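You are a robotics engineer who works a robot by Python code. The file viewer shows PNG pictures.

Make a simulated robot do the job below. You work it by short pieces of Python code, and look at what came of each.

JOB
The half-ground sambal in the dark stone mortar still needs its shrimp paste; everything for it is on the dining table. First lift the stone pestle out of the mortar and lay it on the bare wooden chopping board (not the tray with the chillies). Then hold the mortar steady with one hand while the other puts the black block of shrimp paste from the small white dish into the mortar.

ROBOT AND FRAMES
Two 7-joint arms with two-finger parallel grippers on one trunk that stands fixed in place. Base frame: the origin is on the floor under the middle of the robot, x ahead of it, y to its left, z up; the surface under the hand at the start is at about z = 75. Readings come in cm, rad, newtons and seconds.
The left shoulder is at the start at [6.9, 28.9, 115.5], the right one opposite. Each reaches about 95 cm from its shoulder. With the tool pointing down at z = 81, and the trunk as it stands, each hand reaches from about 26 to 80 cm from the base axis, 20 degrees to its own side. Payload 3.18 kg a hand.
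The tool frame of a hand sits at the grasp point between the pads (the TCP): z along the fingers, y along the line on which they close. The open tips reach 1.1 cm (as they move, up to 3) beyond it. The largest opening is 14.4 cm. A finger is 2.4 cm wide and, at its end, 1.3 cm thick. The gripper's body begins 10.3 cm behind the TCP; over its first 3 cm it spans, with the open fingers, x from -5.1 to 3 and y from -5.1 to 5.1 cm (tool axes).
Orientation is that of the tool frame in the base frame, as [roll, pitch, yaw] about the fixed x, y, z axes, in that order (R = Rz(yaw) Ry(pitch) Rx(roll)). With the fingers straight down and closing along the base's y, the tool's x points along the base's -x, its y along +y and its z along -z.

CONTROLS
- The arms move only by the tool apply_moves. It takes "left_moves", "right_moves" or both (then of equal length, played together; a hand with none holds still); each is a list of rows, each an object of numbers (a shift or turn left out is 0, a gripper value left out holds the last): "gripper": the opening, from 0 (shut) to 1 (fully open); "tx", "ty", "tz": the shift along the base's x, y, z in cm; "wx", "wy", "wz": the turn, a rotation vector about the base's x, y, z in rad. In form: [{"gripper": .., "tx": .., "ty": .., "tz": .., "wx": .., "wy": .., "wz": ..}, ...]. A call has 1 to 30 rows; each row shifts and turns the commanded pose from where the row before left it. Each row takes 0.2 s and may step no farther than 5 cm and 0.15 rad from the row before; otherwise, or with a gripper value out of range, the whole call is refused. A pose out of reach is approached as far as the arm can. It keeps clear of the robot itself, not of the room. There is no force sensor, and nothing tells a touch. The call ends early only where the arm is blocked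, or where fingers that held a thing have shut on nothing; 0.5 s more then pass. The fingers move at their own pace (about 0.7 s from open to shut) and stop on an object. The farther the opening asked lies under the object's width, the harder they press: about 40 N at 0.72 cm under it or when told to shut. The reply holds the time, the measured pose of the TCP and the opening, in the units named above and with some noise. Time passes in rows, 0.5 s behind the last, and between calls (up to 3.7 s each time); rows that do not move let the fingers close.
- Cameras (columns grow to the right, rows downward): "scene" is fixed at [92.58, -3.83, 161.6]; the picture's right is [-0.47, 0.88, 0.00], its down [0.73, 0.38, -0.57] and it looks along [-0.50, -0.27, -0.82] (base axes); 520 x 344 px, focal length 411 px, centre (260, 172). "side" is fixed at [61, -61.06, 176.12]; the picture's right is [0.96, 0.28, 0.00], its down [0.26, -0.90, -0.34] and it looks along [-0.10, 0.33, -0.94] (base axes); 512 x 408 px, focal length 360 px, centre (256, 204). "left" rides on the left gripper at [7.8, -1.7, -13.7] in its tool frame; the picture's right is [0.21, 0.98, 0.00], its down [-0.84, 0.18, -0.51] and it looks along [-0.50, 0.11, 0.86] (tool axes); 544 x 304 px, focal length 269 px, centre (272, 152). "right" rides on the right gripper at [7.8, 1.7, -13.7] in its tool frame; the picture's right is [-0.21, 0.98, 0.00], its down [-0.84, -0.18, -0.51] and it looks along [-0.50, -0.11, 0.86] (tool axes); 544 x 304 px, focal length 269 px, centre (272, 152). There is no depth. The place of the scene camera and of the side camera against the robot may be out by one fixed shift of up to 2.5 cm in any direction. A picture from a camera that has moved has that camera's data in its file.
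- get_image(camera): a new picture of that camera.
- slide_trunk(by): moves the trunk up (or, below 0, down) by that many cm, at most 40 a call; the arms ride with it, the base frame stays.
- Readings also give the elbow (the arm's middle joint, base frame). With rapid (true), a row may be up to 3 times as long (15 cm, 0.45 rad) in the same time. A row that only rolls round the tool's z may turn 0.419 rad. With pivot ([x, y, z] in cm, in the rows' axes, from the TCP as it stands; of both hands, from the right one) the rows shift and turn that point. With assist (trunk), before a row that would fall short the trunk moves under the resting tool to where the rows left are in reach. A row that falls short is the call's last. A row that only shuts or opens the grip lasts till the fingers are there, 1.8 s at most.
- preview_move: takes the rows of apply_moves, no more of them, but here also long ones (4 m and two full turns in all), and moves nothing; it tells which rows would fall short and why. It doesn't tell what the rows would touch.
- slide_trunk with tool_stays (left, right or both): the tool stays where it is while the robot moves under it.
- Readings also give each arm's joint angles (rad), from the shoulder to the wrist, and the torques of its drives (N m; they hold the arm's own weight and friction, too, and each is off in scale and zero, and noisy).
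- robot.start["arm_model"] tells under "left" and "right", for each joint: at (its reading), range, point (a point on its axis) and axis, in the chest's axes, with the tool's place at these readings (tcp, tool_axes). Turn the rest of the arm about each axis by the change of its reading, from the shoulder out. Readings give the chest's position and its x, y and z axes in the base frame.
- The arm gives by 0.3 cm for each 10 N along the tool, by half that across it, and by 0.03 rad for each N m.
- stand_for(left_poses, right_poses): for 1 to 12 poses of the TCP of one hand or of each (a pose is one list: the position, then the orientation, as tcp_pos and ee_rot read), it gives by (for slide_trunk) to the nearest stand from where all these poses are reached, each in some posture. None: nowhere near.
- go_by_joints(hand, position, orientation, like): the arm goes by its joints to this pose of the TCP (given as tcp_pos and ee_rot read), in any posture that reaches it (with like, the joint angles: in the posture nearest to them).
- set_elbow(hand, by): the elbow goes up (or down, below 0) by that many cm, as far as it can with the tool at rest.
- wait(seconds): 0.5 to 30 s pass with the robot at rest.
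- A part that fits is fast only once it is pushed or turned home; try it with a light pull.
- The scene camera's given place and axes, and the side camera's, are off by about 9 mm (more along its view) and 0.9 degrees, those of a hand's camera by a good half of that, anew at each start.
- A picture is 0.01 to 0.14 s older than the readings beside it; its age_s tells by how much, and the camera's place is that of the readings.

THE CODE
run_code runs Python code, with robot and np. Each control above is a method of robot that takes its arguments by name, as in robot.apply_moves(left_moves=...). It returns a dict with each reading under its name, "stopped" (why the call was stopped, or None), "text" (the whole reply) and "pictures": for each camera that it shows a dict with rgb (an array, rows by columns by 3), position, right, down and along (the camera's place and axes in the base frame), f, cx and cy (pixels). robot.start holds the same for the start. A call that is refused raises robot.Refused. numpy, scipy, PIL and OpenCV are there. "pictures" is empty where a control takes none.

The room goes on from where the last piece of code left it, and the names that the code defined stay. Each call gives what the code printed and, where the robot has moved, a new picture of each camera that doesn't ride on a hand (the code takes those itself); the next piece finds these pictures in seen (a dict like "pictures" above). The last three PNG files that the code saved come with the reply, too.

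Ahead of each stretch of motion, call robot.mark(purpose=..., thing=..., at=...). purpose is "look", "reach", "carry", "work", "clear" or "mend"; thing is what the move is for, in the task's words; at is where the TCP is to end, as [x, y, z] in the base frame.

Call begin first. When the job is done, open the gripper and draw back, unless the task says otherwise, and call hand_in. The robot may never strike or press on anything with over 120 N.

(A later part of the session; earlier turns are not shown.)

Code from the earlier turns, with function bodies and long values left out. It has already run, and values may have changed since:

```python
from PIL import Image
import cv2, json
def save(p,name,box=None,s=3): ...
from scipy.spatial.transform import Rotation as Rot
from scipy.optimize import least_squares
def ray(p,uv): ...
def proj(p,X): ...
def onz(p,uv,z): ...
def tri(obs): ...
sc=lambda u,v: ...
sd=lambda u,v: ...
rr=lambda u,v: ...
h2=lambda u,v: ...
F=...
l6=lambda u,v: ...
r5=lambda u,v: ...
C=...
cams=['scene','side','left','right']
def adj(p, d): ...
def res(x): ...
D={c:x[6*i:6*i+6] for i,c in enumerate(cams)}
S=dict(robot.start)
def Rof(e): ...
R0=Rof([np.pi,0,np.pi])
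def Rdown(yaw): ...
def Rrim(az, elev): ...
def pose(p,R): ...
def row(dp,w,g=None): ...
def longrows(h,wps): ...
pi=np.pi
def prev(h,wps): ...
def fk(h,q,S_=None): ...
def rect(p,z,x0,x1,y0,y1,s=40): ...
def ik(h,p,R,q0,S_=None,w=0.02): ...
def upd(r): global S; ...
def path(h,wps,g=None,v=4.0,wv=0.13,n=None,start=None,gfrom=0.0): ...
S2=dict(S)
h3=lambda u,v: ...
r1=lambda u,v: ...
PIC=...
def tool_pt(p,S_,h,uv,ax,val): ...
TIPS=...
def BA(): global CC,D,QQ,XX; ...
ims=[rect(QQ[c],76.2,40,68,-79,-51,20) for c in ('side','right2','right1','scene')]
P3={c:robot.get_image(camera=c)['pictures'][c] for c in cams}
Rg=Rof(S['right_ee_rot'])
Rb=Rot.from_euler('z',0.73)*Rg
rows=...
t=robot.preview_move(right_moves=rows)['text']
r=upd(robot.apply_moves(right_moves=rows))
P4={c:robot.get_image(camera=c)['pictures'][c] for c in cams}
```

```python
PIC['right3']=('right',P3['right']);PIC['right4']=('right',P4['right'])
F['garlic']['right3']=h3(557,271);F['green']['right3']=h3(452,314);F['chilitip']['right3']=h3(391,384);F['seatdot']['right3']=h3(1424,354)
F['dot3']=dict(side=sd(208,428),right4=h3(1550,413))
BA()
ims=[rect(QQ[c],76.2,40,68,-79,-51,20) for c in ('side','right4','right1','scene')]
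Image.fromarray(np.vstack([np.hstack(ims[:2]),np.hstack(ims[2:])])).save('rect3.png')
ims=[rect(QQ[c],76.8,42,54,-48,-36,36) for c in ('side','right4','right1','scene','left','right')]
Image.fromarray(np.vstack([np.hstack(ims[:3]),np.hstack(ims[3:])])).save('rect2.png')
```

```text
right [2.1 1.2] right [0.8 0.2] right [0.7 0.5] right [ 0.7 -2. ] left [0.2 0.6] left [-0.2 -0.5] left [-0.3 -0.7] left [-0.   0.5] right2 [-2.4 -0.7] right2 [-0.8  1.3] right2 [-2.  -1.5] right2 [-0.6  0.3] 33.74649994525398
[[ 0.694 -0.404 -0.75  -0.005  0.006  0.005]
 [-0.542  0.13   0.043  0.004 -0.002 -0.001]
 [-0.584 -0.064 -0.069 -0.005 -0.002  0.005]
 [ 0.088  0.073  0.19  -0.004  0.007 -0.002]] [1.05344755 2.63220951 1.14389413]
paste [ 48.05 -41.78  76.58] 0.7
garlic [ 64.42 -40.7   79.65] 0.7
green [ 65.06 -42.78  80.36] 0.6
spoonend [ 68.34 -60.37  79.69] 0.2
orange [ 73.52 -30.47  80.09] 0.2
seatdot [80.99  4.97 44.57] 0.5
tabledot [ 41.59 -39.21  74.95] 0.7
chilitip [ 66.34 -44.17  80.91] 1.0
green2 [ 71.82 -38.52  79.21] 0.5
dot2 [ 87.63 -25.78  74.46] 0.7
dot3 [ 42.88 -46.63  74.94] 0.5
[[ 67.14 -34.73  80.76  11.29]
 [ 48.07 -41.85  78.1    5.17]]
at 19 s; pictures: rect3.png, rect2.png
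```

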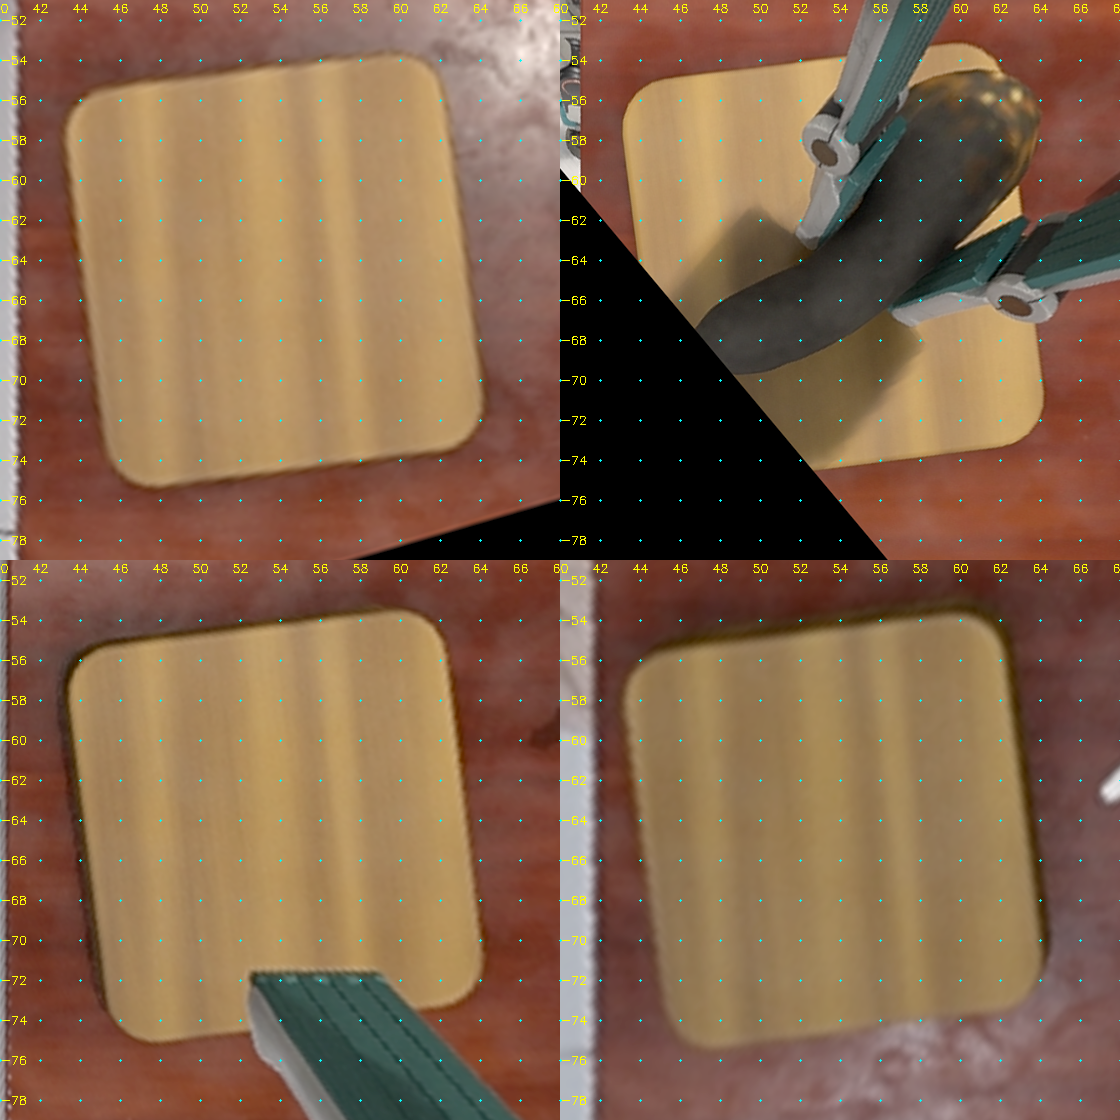

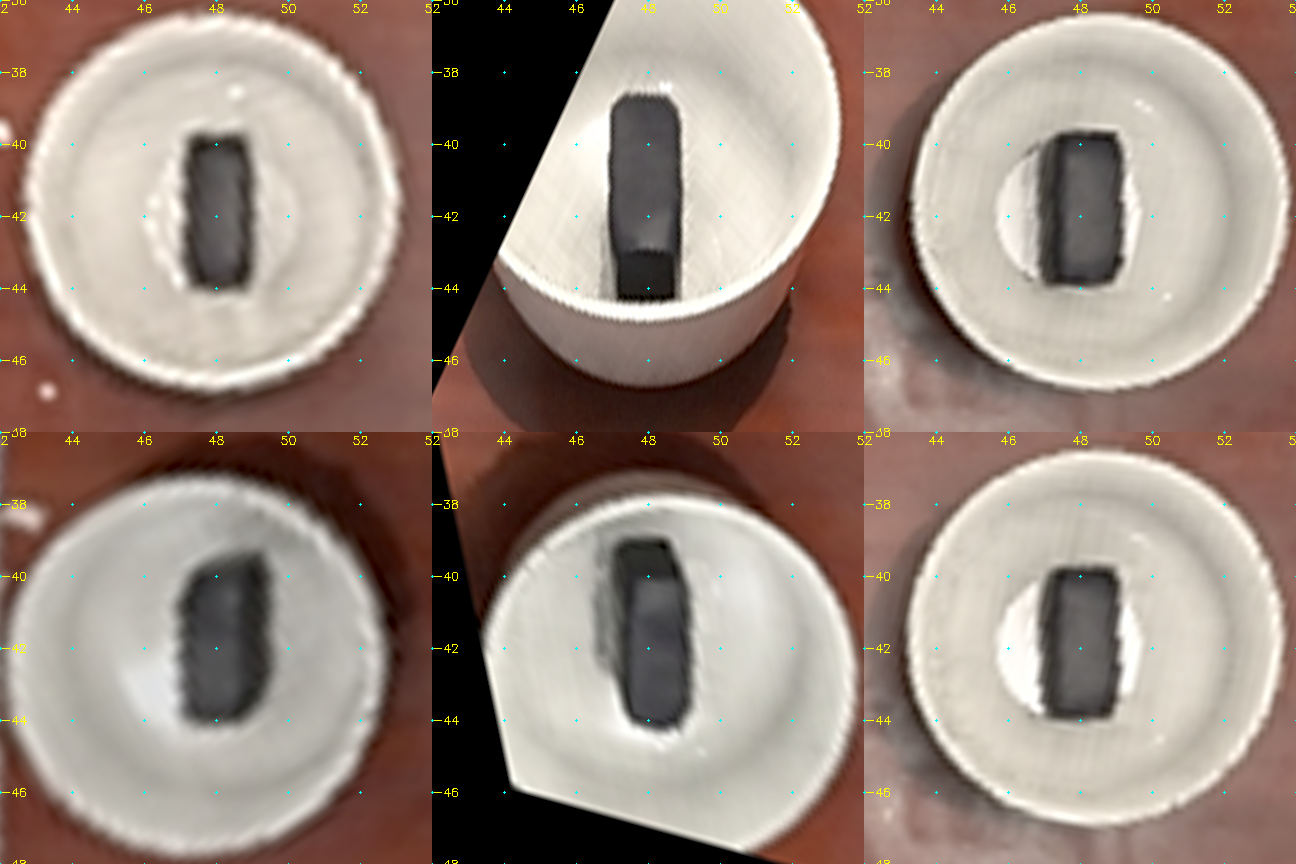

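```python
Rb=Rot.from_euler('z',0.9)*Rot.from_euler('y',0.015)*R0
rows=path('right',[([54.6,-64.8,79.65],Rb)],v=0.8)
robot.mark(purpose='carry',thing='stone pestle',at=[54.6,-64.8,79.65])
r=upd(robot.apply_moves(right_moves=rows))
P5={c:robot.get_image(camera=c)['pictures'][c] for c in cams};S5=dict(S)
save(P5['right'],'right.png',None,3)
save(P5['scene'],'scene.png',(60,110,180,210),8)
```

```text
stopped: None t 20.4
left [41.84, -0.42, 103.55] [-3.14, 0.0, 3.14] 14.42 q [2.499, 0.201, -1.45, 1.827, -1.644, 2.005, -2.128] tau [10.43, 3.93, 6.12, -2.13, -0.22, -0.22, 0.15] elb [43.01, 33.39, 124.81]
right [54.56, -64.72, 80.05] [-3.139, -0.018, -2.241] 3.78 q [-0.744, 1.745, 1.035, 1.511, -2.075, 1.817, 1.763] tau [12.69, 10.53, 10.95, -1.67, 0.17, -0.38, 0.0] elb [21.34, -64.21, 107.68]
at 20 s; pictures: scene, side, right.png, scene.png
```

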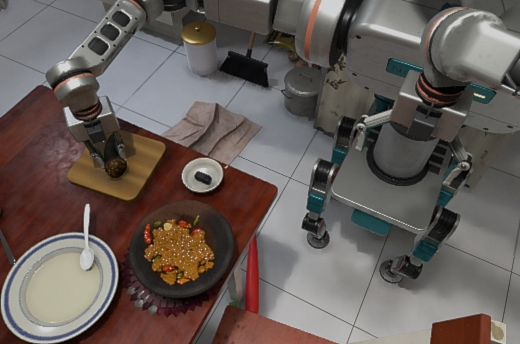

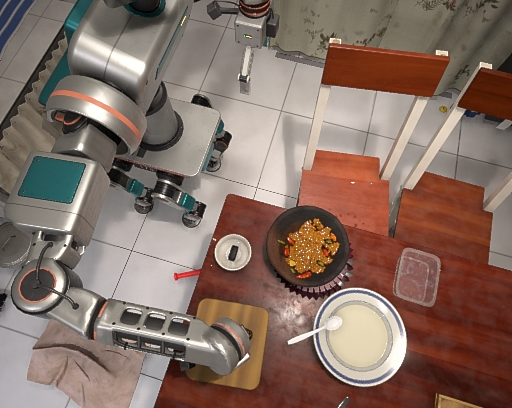

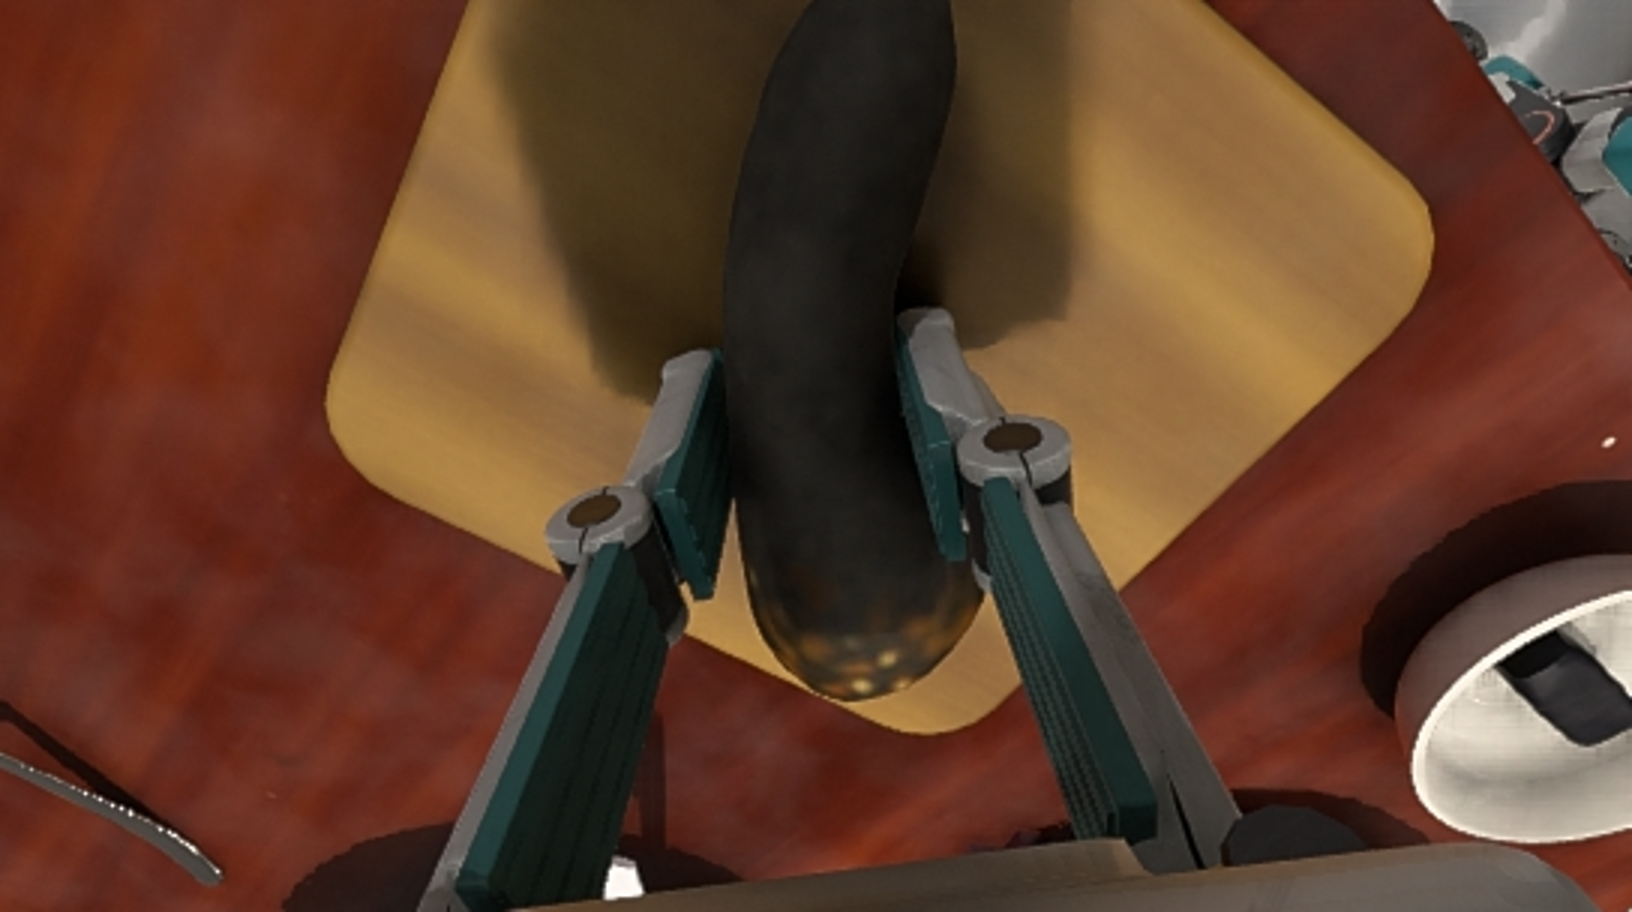

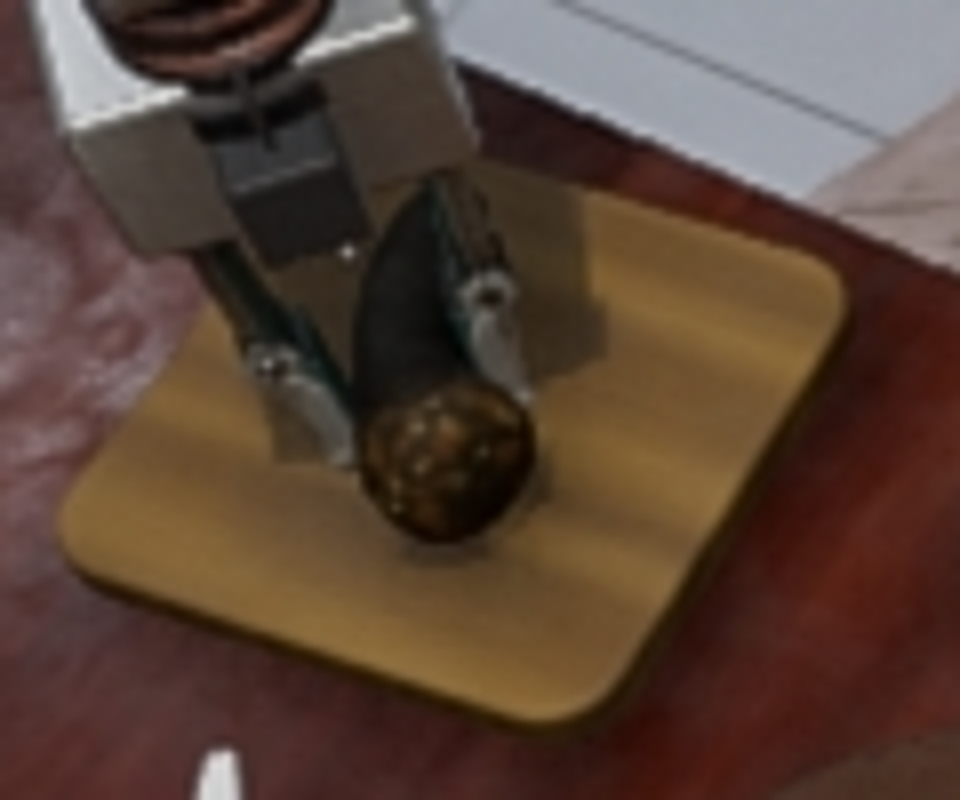

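```python
Mc=np.array([67.14,-34.73]);az=np.radians(-65);el=np.radians(45)
RL=Rrim(az,el);hout=-np.array([np.cos(az),np.sin(az)])
def rimpt(r_,z_):return np.r_[Mc+hout*r_,z_]
GL=rimpt(11.7,81.5);preL=GL-6*RL.as_matrix()[:,2]
p=np.array(S['right_tcp_pos']);Rb=Rof(S['right_ee_rot'])
up=p+[0,0,5.0]
rel=[{'gripper':0.28},{'gripper':0.34},{'gripper':0.42},{'gripper':0.48},row([0,0,0.6],[0,0,0]),row([0,0,1.9],[0,0,0]),row([0,0,2.5],[0,0,0])]
L=path('left',[(preL,RL)],g=0.39)
print(len(L),preL,robot.preview_move(left_moves=L)['text'],prev('left',[(preL,RL),(GL,RL)]))
robot.mark(purpose='clear',thing='stone pestle',at=[float(v) for v in up])
r=upd(robot.apply_moves(right_moves=rel))
P6={c:robot.get_image(camera=c)['pictures'][c] for c in ('right','scene')};S6=dict(S)
save(P6['right'],'right.png',None,2)
save(P6['scene'],'scene.png',(60,110,180,210),8)
```

```text
10 [ 60.40234891 -20.2810606   85.74264069] every row is in reach every row is in reach
stopped: None t 23.0
left [41.88, -0.44, 103.52] [-3.14, -0.002, 3.14] 14.42 q [2.499, 0.201, -1.45, 1.827, -1.644, 2.007, -2.128] tau [10.76, 3.94, 6.49, -2.22, -0.11, -0.14, 0.17] elb [43.01, 33.39, 124.81]
right [54.59, -64.8, 84.84] [-3.139, -0.016, -2.24] 6.87 q [-0.625, 1.751, 1.025, 1.501, -2.133, 1.965, 1.679] tau [14.64, 12.55, 11.08, -2.54, -0.13, 0.05, -0.04] elb [20.86, -64.06, 108.71]
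at 23 s; pictures: scene, side, right.png, scene.png
```

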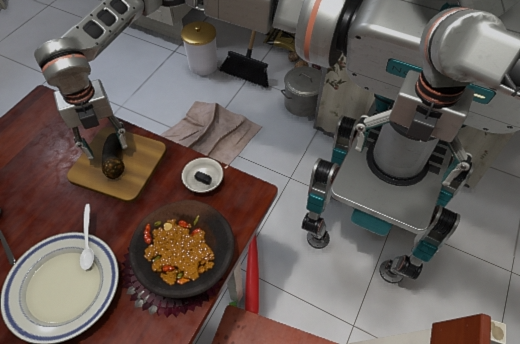

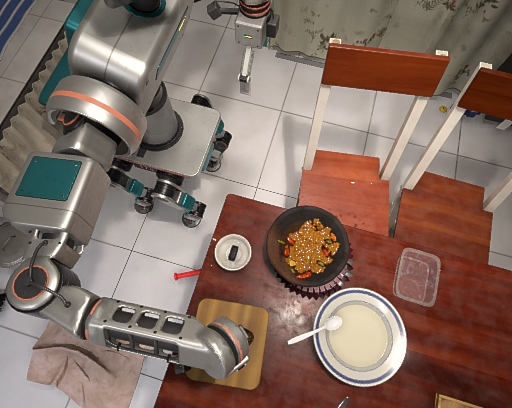

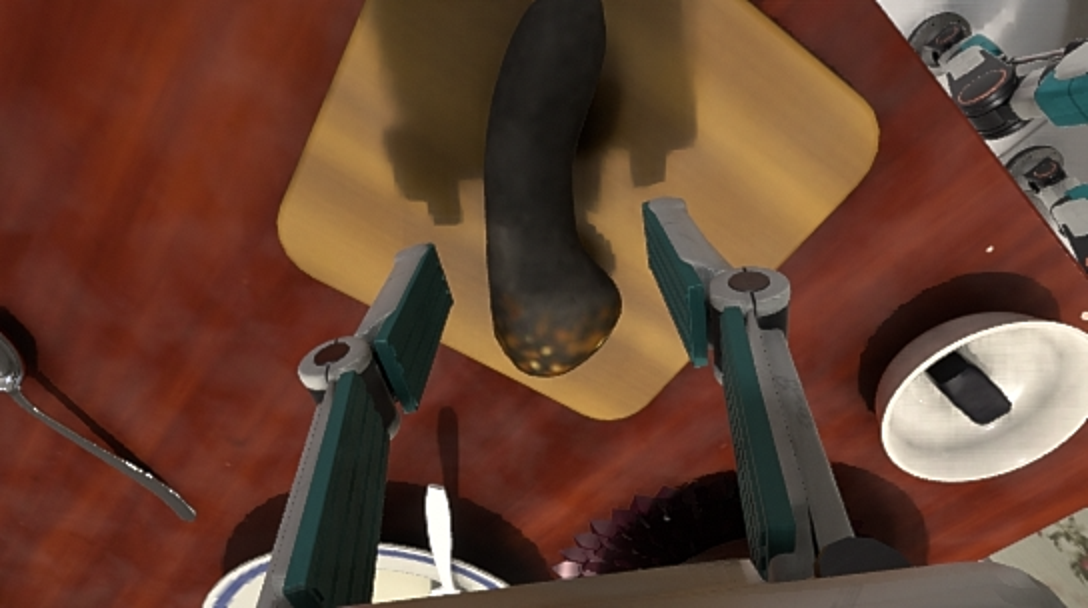

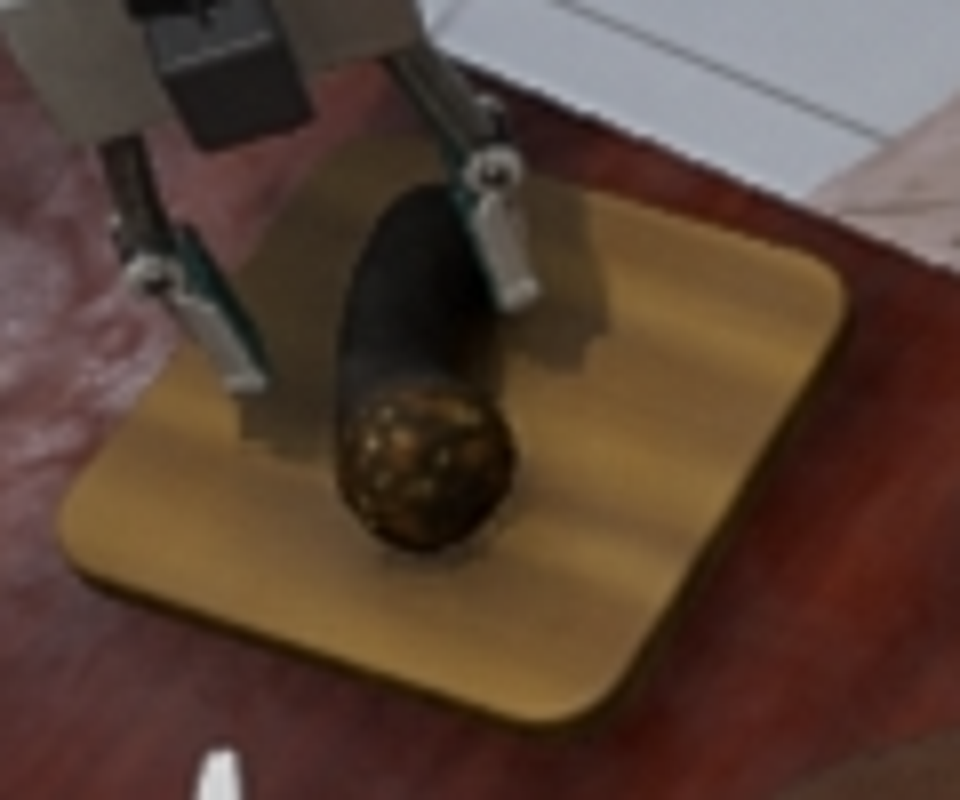

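```python
Rp=Rdown(pi/2)
L=path('left',[(preL,RL)],g=0.39,n=11)
Rr=path('right',[([54.0,-62.5,87.5],Rdown(0.97)),([49,-46,87.3],Rdown(1.48)),([48.05,-41.85,84.5],Rp)],g=0.235,n=11,gfrom=0.3)
t=robot.preview_move(left_moves=L,right_moves=Rr)['text'];print(t);assert 'every row' in t
robot.mark(purpose='reach',thing='mortar (left hand) and shrimp paste (right hand)',at=[float(v) for v in GL])
r=upd(robot.apply_moves(left_moves=L,right_moves=Rr))
P7={c:robot.get_image(camera=c)['pictures'][c] for c in cams};S7=dict(S)
save(P7['right'],'right.png',None,3)
def gam(p,g=0.6):
    q=dict(p);q['rgb']=255*(np.asarray(p['rgb'])/255.)**g;return q
save(gam(P7['left']),'left.png',None,3)
```

```text
every row is in reach
stopped: None t 25.7
left [60.31, -20.47, 85.82] [-2.361, 0.001, -2.707] 5.64 q [1.838, 0.087, -1.499, 1.635, -2.314, 1.093, -1.354] tau [14.68, -0.26, 9.0, 1.61, -0.65, -1.34, 0.18] elb [48.8, 28.89, 101.66]
right [48.03, -41.85, 84.57] [3.138, 0.0, -1.579] 3.39 q [-0.635, 1.798, 1.08, 2.169, -2.037, 1.894, 1.766] tau [12.55, 8.37, 10.35, -2.17, 0.05, -0.06, 0.07] elb [22.31, -63.59, 109.75]
at 26 s; pictures: scene, side, right.png, left.png
```

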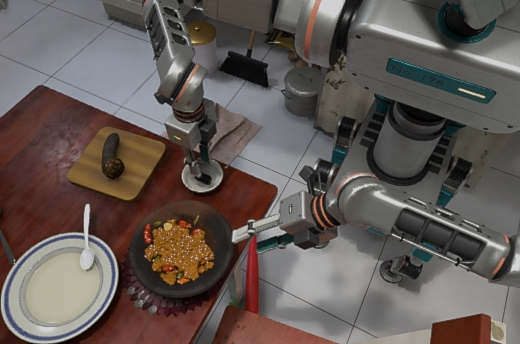

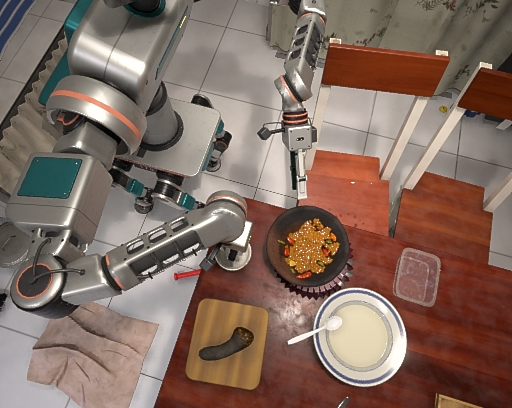

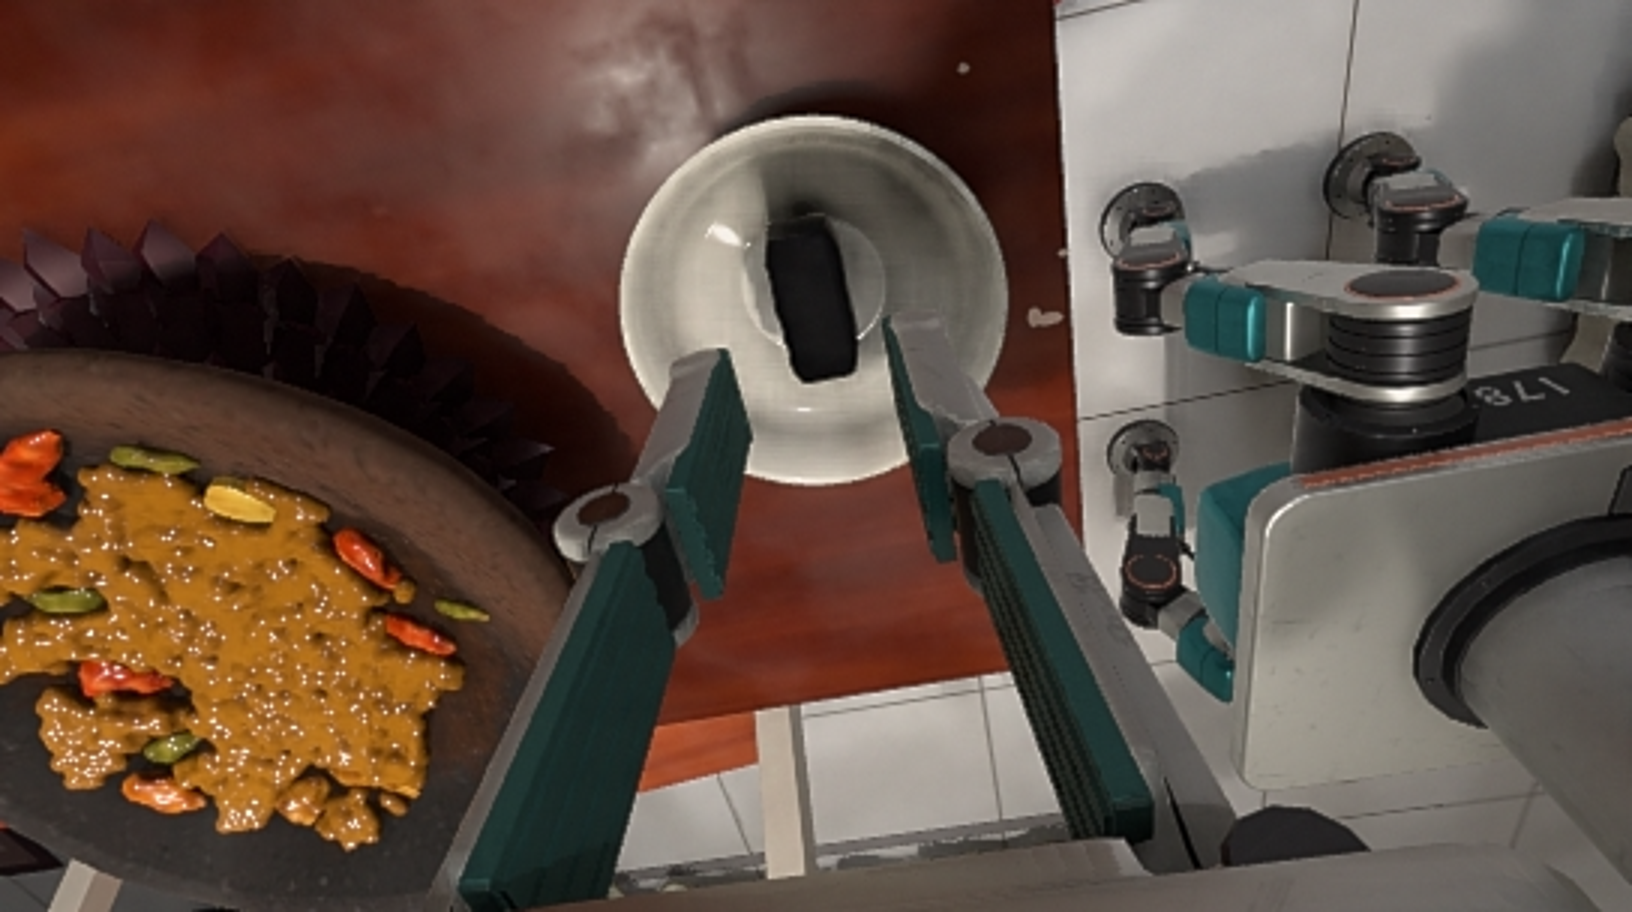

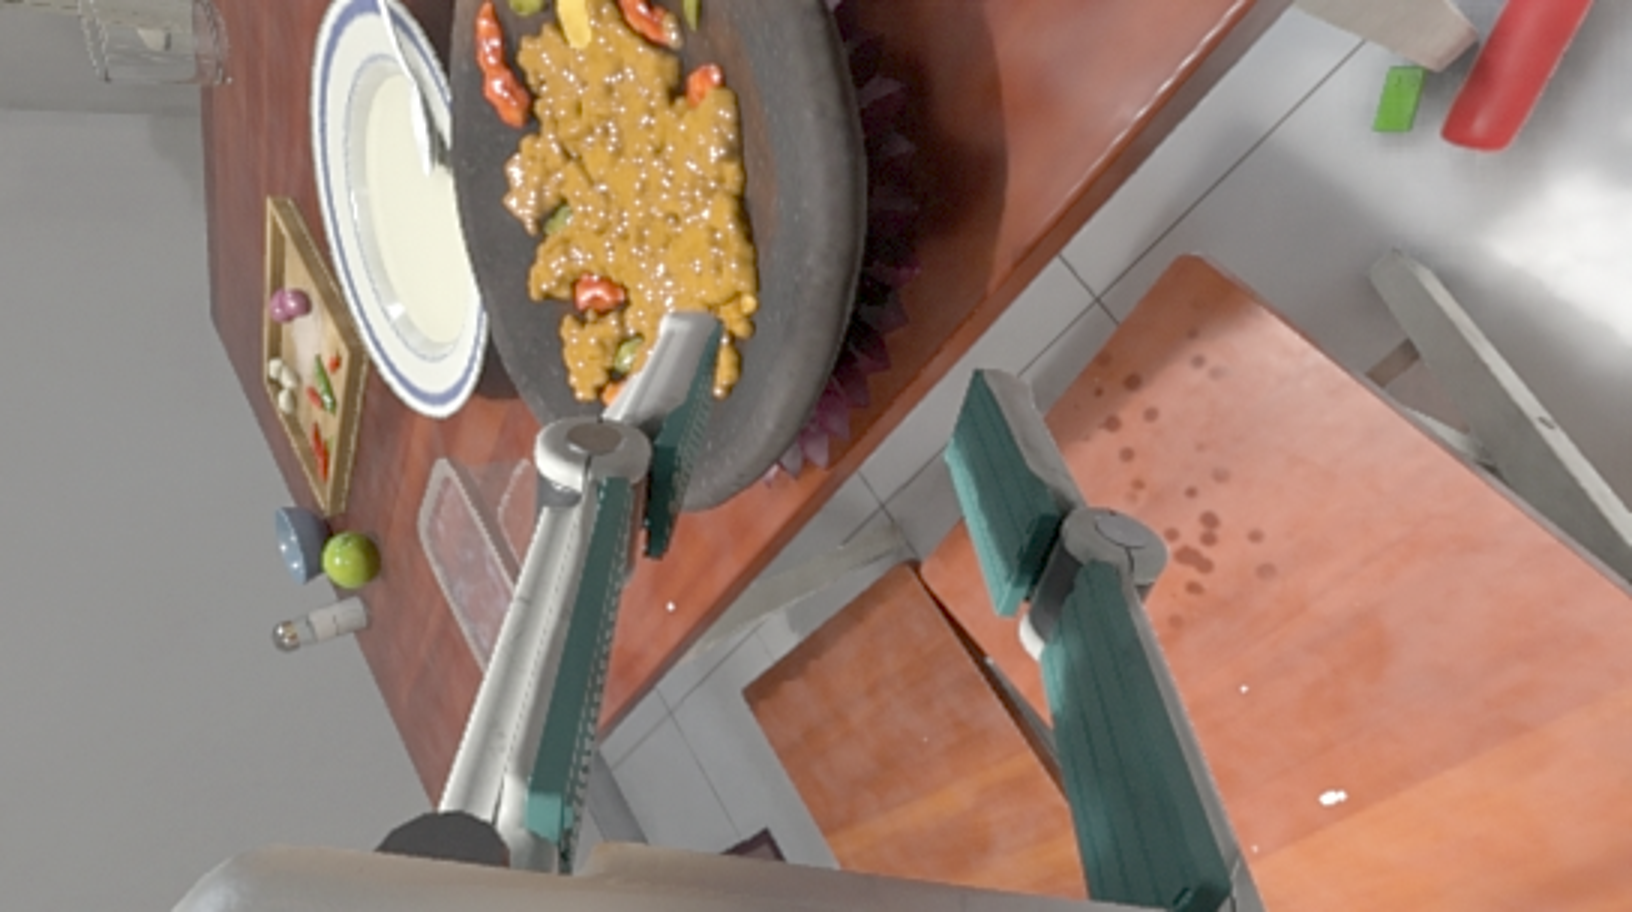

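```python
PIC['right7']=('right',P7['right']);PIC['left7']=('left',P7['left'])
F['garlic']['right7']=h3(239,501);F['green']['right7']=h3(153,460);F['green2'].update(right7=h3(68,601),left7=h3(557,218));F['orange']['right7']=h3(163,794)
F['dot3']['right7']=h3(963,68);F['tabledot']['right7']=h3(1042,318);F['seatdot']['left7']=h3(1332,797);F['dot2']['left7']=h3(670,606);F['chilitip']['left7']=h3(488,3)
F['red2']=dict(scene=sc(641,842),right7=h3(122,678),left7=h3(599,293))
F['green3']=dict(scene=sc(700,877),right7=h3(171,747),left7=h3(628,355))
C['dish']['right7']=[h3(*a) for a in [(619,300),(640,215),(710,143),(810,114),(910,140),(980,205),(1008,295),(990,375),(900,466),(820,486),(750,475),(650,400)]]
TIPS+= [('right7',S7,'right',[(h3(727,349),1,-1),(h3(752,436),-1,-1),(h3(884,318),1,1)],1.7,3),('left7',S7,'left',[(h3(723,322),1,-1),(h3(975,370),1,1),(h3(945,455),-1,1)],2.82,4)][:0]
BA()
for uv,xx in ((h3(727,349),1.15),(h3(752,436),-1.15),(h3(884,318),1.15)):print('R tip',tool_pt(QQ['right7'],S7,'right',uv,0,xx))
for uv,xx in ((h3(723,322),1.15),(h3(975,370),1.15),(h3(945,455),-1.15)):print('L tip',tool_pt(QQ['left7'],S7,'left',uv,0,xx))
sil=dict(C['mortar'])
sil['left7']=[h3(*a) for a in [(455,10),(450,100),(458,200),(487,310),(520,395),(700,510),(760,478),(810,420),(848,330),(866,220),(862,130),(830,15)]]
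sil['right7']=[h3(*a) for a in [(10,351),(100,349),(220,365),(350,405),(460,468),(540,535),(30,842),(150,890),(220,908)]]
sil['right3']=[h3(*a) for a in [(352,0),(305,150),(289,280),(310,410),(380,555),(470,660),(700,762),(850,780),(1020,752),(1190,660),(1320,530),(1395,370),(1413,230),(1385,70)]]
zs=np.linspace(76,84,161)
im=np.full((800,800,3),255,np.uint8);T=lambda r_,z_:(int((r_-7)*100),int((84-z_)*100))
for v in range(7,16):cv2.line(im,T(v,76),T(v,84),(220,220,220));cv2.putText(im,str(v),T(v,76.1),0,.5,(0,0,0))
for v in range(76,85):cv2.line(im,T(7,v),T(15,v),(220,220,220));cv2.putText(im,str(v),T(7,v),0,.5,(0,0,0))
# centre + round rim fit
def rf(x):
    o=[]
    for c,pts in sil.items():
        for uv in pts:
            a,d=ray(QQ[c],uv);X=a+np.outer((zs-a[2])/d[2],d);r_=np.linalg.norm(X[:,:2]-x[:2],axis=1)
            o.append(np.hypot(r_-x[2],zs-x[3]).min()-x[4])
    return o
s=least_squares(rf,[67.14,-34.73,10.5,80.5,0.7]);print(s.x.round(2),np.std(s.fun));Mc=s.x[:2]
col={'left7':(255,0,0),'right7':(0,160,0),'right3':(0,0,255)}
for c,pts in sil.items():
    for uv in pts:
        a,d=ray(QQ[c],uv);X=a+np.outer((zs-a[2])/d[2],d);r_=np.linalg.norm(X[:,:2]-Mc,axis=1)
        cv2.polylines(im,[np.array([T(*a) for a in zip(r_,zs)])],False,col.get(c,(150,150,150)))
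for k in ('garlic','green','green2','orange','chilitip','red2','green3'):print(k,np.linalg.norm(XX[k][:2]-Mc).round(2),XX[k][2].round(2))
Image.fromarray(im).save('prof.png')
ims=[rect(QQ[c],77.2,42,54,-48,-36,36) for c in ('side','right4','right7')]
Image.fromarray(np.hstack(ims)).save('rect2.png')
save(P7['side'],'side.png',(250,0,370,120),8)
print(tri([(QQ['side'],np.array([333,41.])),(QQ['left'],h2(785,405)),(QQ['left1'],h2(846,502))]))
```

```text
right [5.6 1.4] right [3.9 0.1] right [0.  1.6] right [ 0.2 -1.2] left [0.2 0.7] left [-0.2 -0.3] left [-0.7 -0.8] left [-0.5  0.7] right2 [ 0.1 -0.3] right2 [1.5 1.2] right2 [-1.6 -0.7] right2 [-0.2  0.7] 47.0873494131061
[[ 0.735 -0.442 -1.069 -0.002  0.006  0.006]
 [-0.733 -0.072 -0.236  0.002 -0.002 -0.001]
 [-0.491 -0.002 -0.192 -0.004 -0.006  0.005]
 [ 0.037  0.088 -0.192 -0.005  0.005 -0.002]] [0.9588978  2.58087843 1.15311295]
paste [ 47.91 -41.9   76.84] 0.7
garlic [ 64.3  -40.83  79.89] 0.6
green [ 64.91 -42.87  80.71] 0.7
spoonend [ 68.2  -60.52  80.06] 0.2
orange [ 73.44 -30.56  80.24] 0.5
seatdot [80.85  4.68 44.97] 0.7
tabledot [ 41.35 -39.4   75.31] 0.8
chilitip [ 66.23 -44.3   81.2 ] 0.8
green2 [ 71.53 -38.63  79.7 ] 0.9
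dot2 [ 87.35 -25.98  74.93] 0.9
dot3 [ 42.83 -46.79  75.23] 0.2
red2 [ 72.32 -35.23  79.42] 0.3
green3 [ 72.5  -32.13  79.67] 0.2
[[ 67.01 -34.85  81.04  11.3 ]
 [ 47.91 -41.97  78.38   5.16]]
R tip [ 1.15 -1.65  2.94]
R tip [-1.15 -1.64  2.95]
R tip [1.15 1.93 2.95]
L tip [ 1.15 -2.86  2.66]
L tip [1.15 2.84 2.69]
L tip [-1.15  2.82  2.75]
[ 67.   -34.87  10.37  80.91   0.85] 0.12606850050648977
garlic 6.55 79.89
green 8.26 80.71
green2 5.89 79.7
orange 7.75 80.24
chilitip 9.46 81.2
red2 5.33 79.42
green3 6.14 79.67
(array([59.00994957, 22.77608637, 93.70368941]), [array([-0.4,  1.1]), array([1. , 0.2]), array([0.9, 1.3])])
at 26 s; pictures: prof.png, rect2.png, side.png
```

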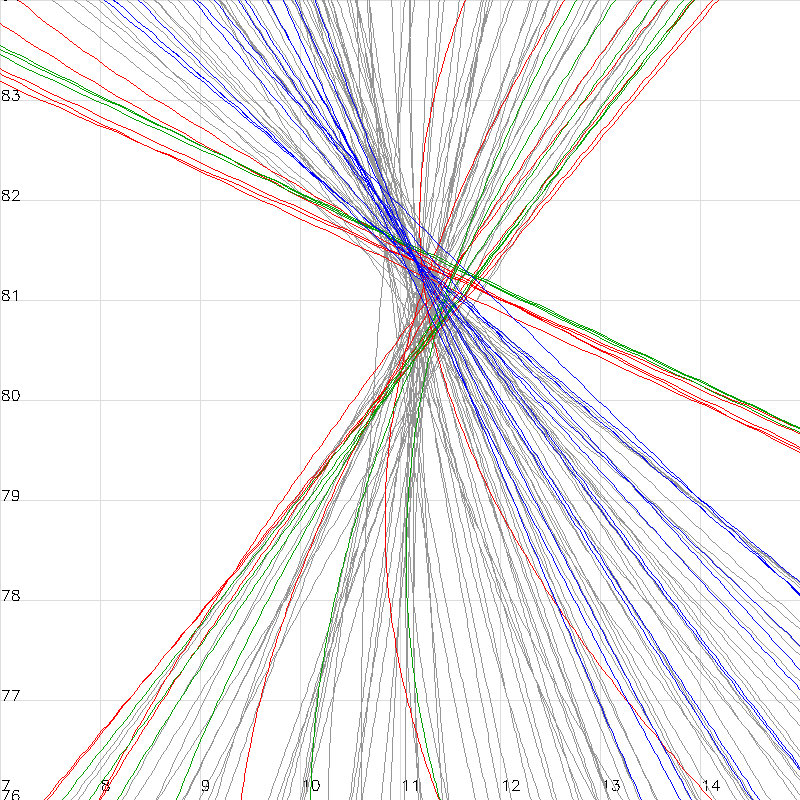

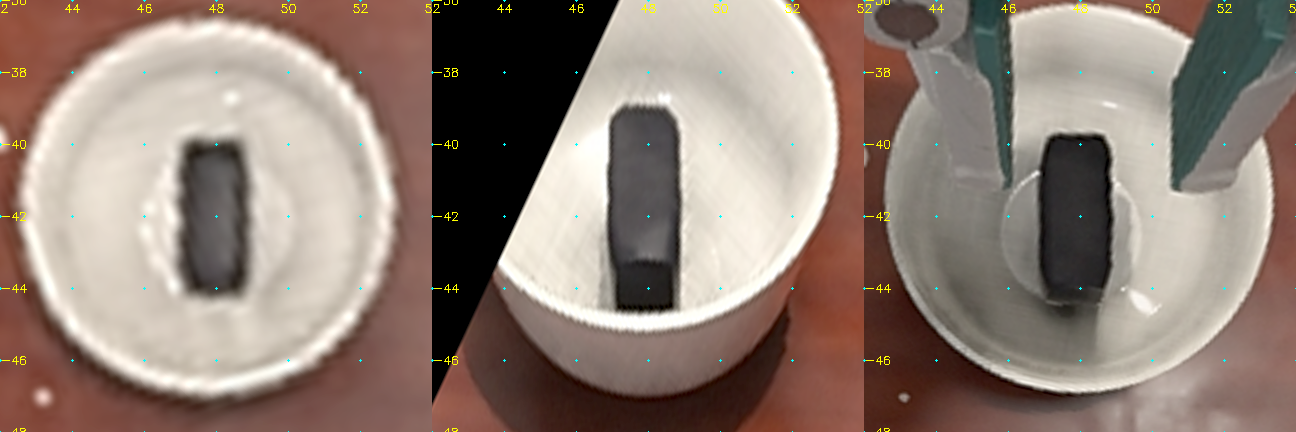

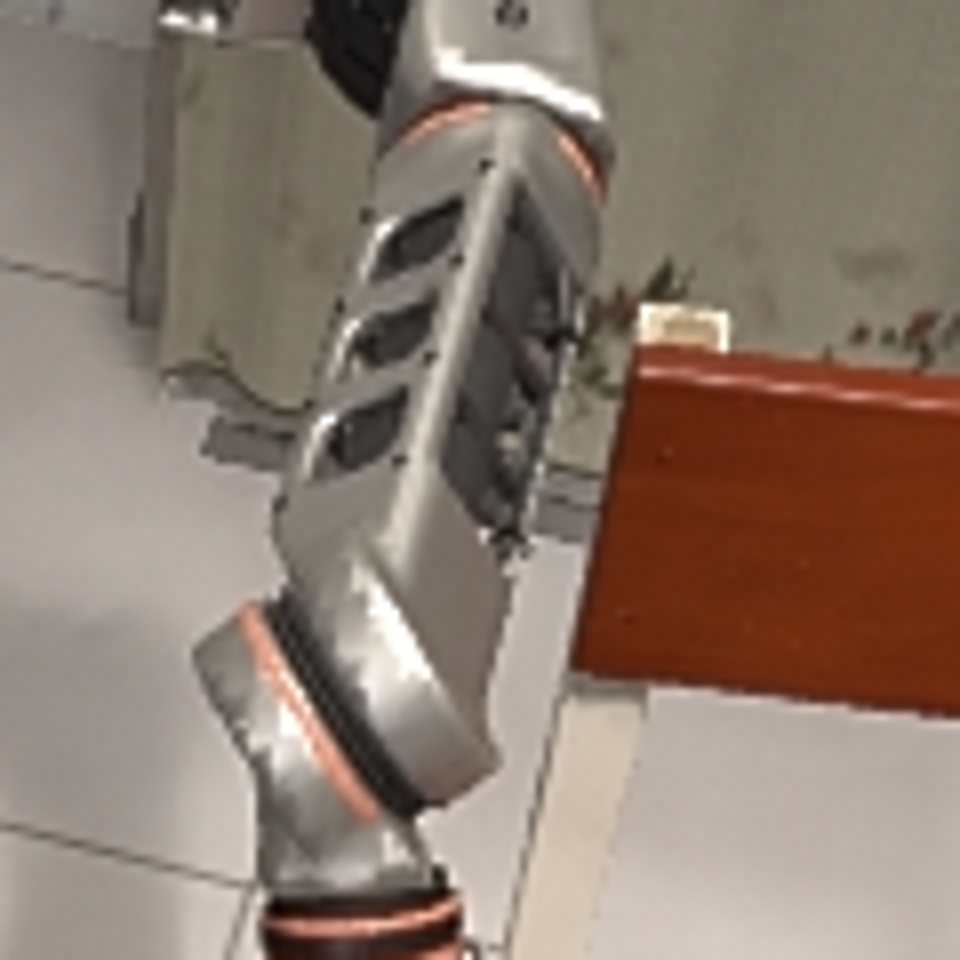

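```python
az=np.radians(-59);el=np.radians(41)
RL=Rrim(az,el);hout=-np.array([np.cos(az),np.sin(az)])
GL=rimpt(11.5,81.65);midL=GL-3*RL.as_matrix()[:,2]
q=np.array(S['left_joint angles']);print(fk('left',q)[2][3:6].round(1))
for p_ in (midL,GL): q,e=ik('left',p_,RL,q)
pts=fk('left',q)[2];print(GL,q.round(2),e,pts[3:6].round(1))
L=path('left',[(midL,Rrim(np.radians(-61),np.radians(42.5))),(GL,RL)],n=7)
Rr=path('right',[([47.97,-42.0,79.4],Rp)],n=7)
t=robot.preview_move(left_moves=L,right_moves=Rr)['text'];print(t)
if 'every row' in t and pts[4][0]<52.5 and pts[4][2]>96:
    robot.mark(purpose='reach',thing='mortar (left hand) and shrimp paste (right hand)',at=[float(v) for v in GL])
    r=upd(robot.apply_moves(left_moves=L,right_moves=Rr))
    P8={c:robot.get_image(camera=c)['pictures'][c] for c in cams};S8=dict(S)
    save(P8['right'],'right.png',None,3);save(gam(P8['left']),'left.png',None,3);save(gam(P8['scene'],0.8),'scene.png',(120,130,320,320),6)
```

```text
[[ 48.8  29.  101.6]
 [ 52.3  18.3 102. ]
 [ 52.9  -4.5 103.6]]
[ 61.07550156 -25.01398177  81.65      ] [ 1.73 -0.03 -1.54  1.54 -2.57  1.04 -1.14] 3.3224577237186617e-06 [[48.  24.8 97.6]
 [51.1 14.1 97.3]
 [51.3 -8.8 98.1]]
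every row is in reach
stopped: None t 28.0
left [61.07, -24.92, 81.65] [-2.287, -0.003, -2.596] 5.64 q [1.74, -0.023, -1.539, 1.546, -2.569, 1.042, -1.133] tau [14.04, -2.72, 8.24, 2.15, -0.77, -1.31, 0.14] elb [48.26, 24.82, 97.57]
right [47.95, -41.84, 79.26] [-3.137, -0.004, -1.568] 3.39 q [-0.749, 1.787, 1.056, 2.192, -2.084, 1.752, 1.841] tau [12.57, 7.66, 10.93, -1.94, -0.08, -0.09, 0.0] elb [22.42, -63.84, 107.88]
at 28 s; pictures: scene, side, right.png, left.png, scene.png
```

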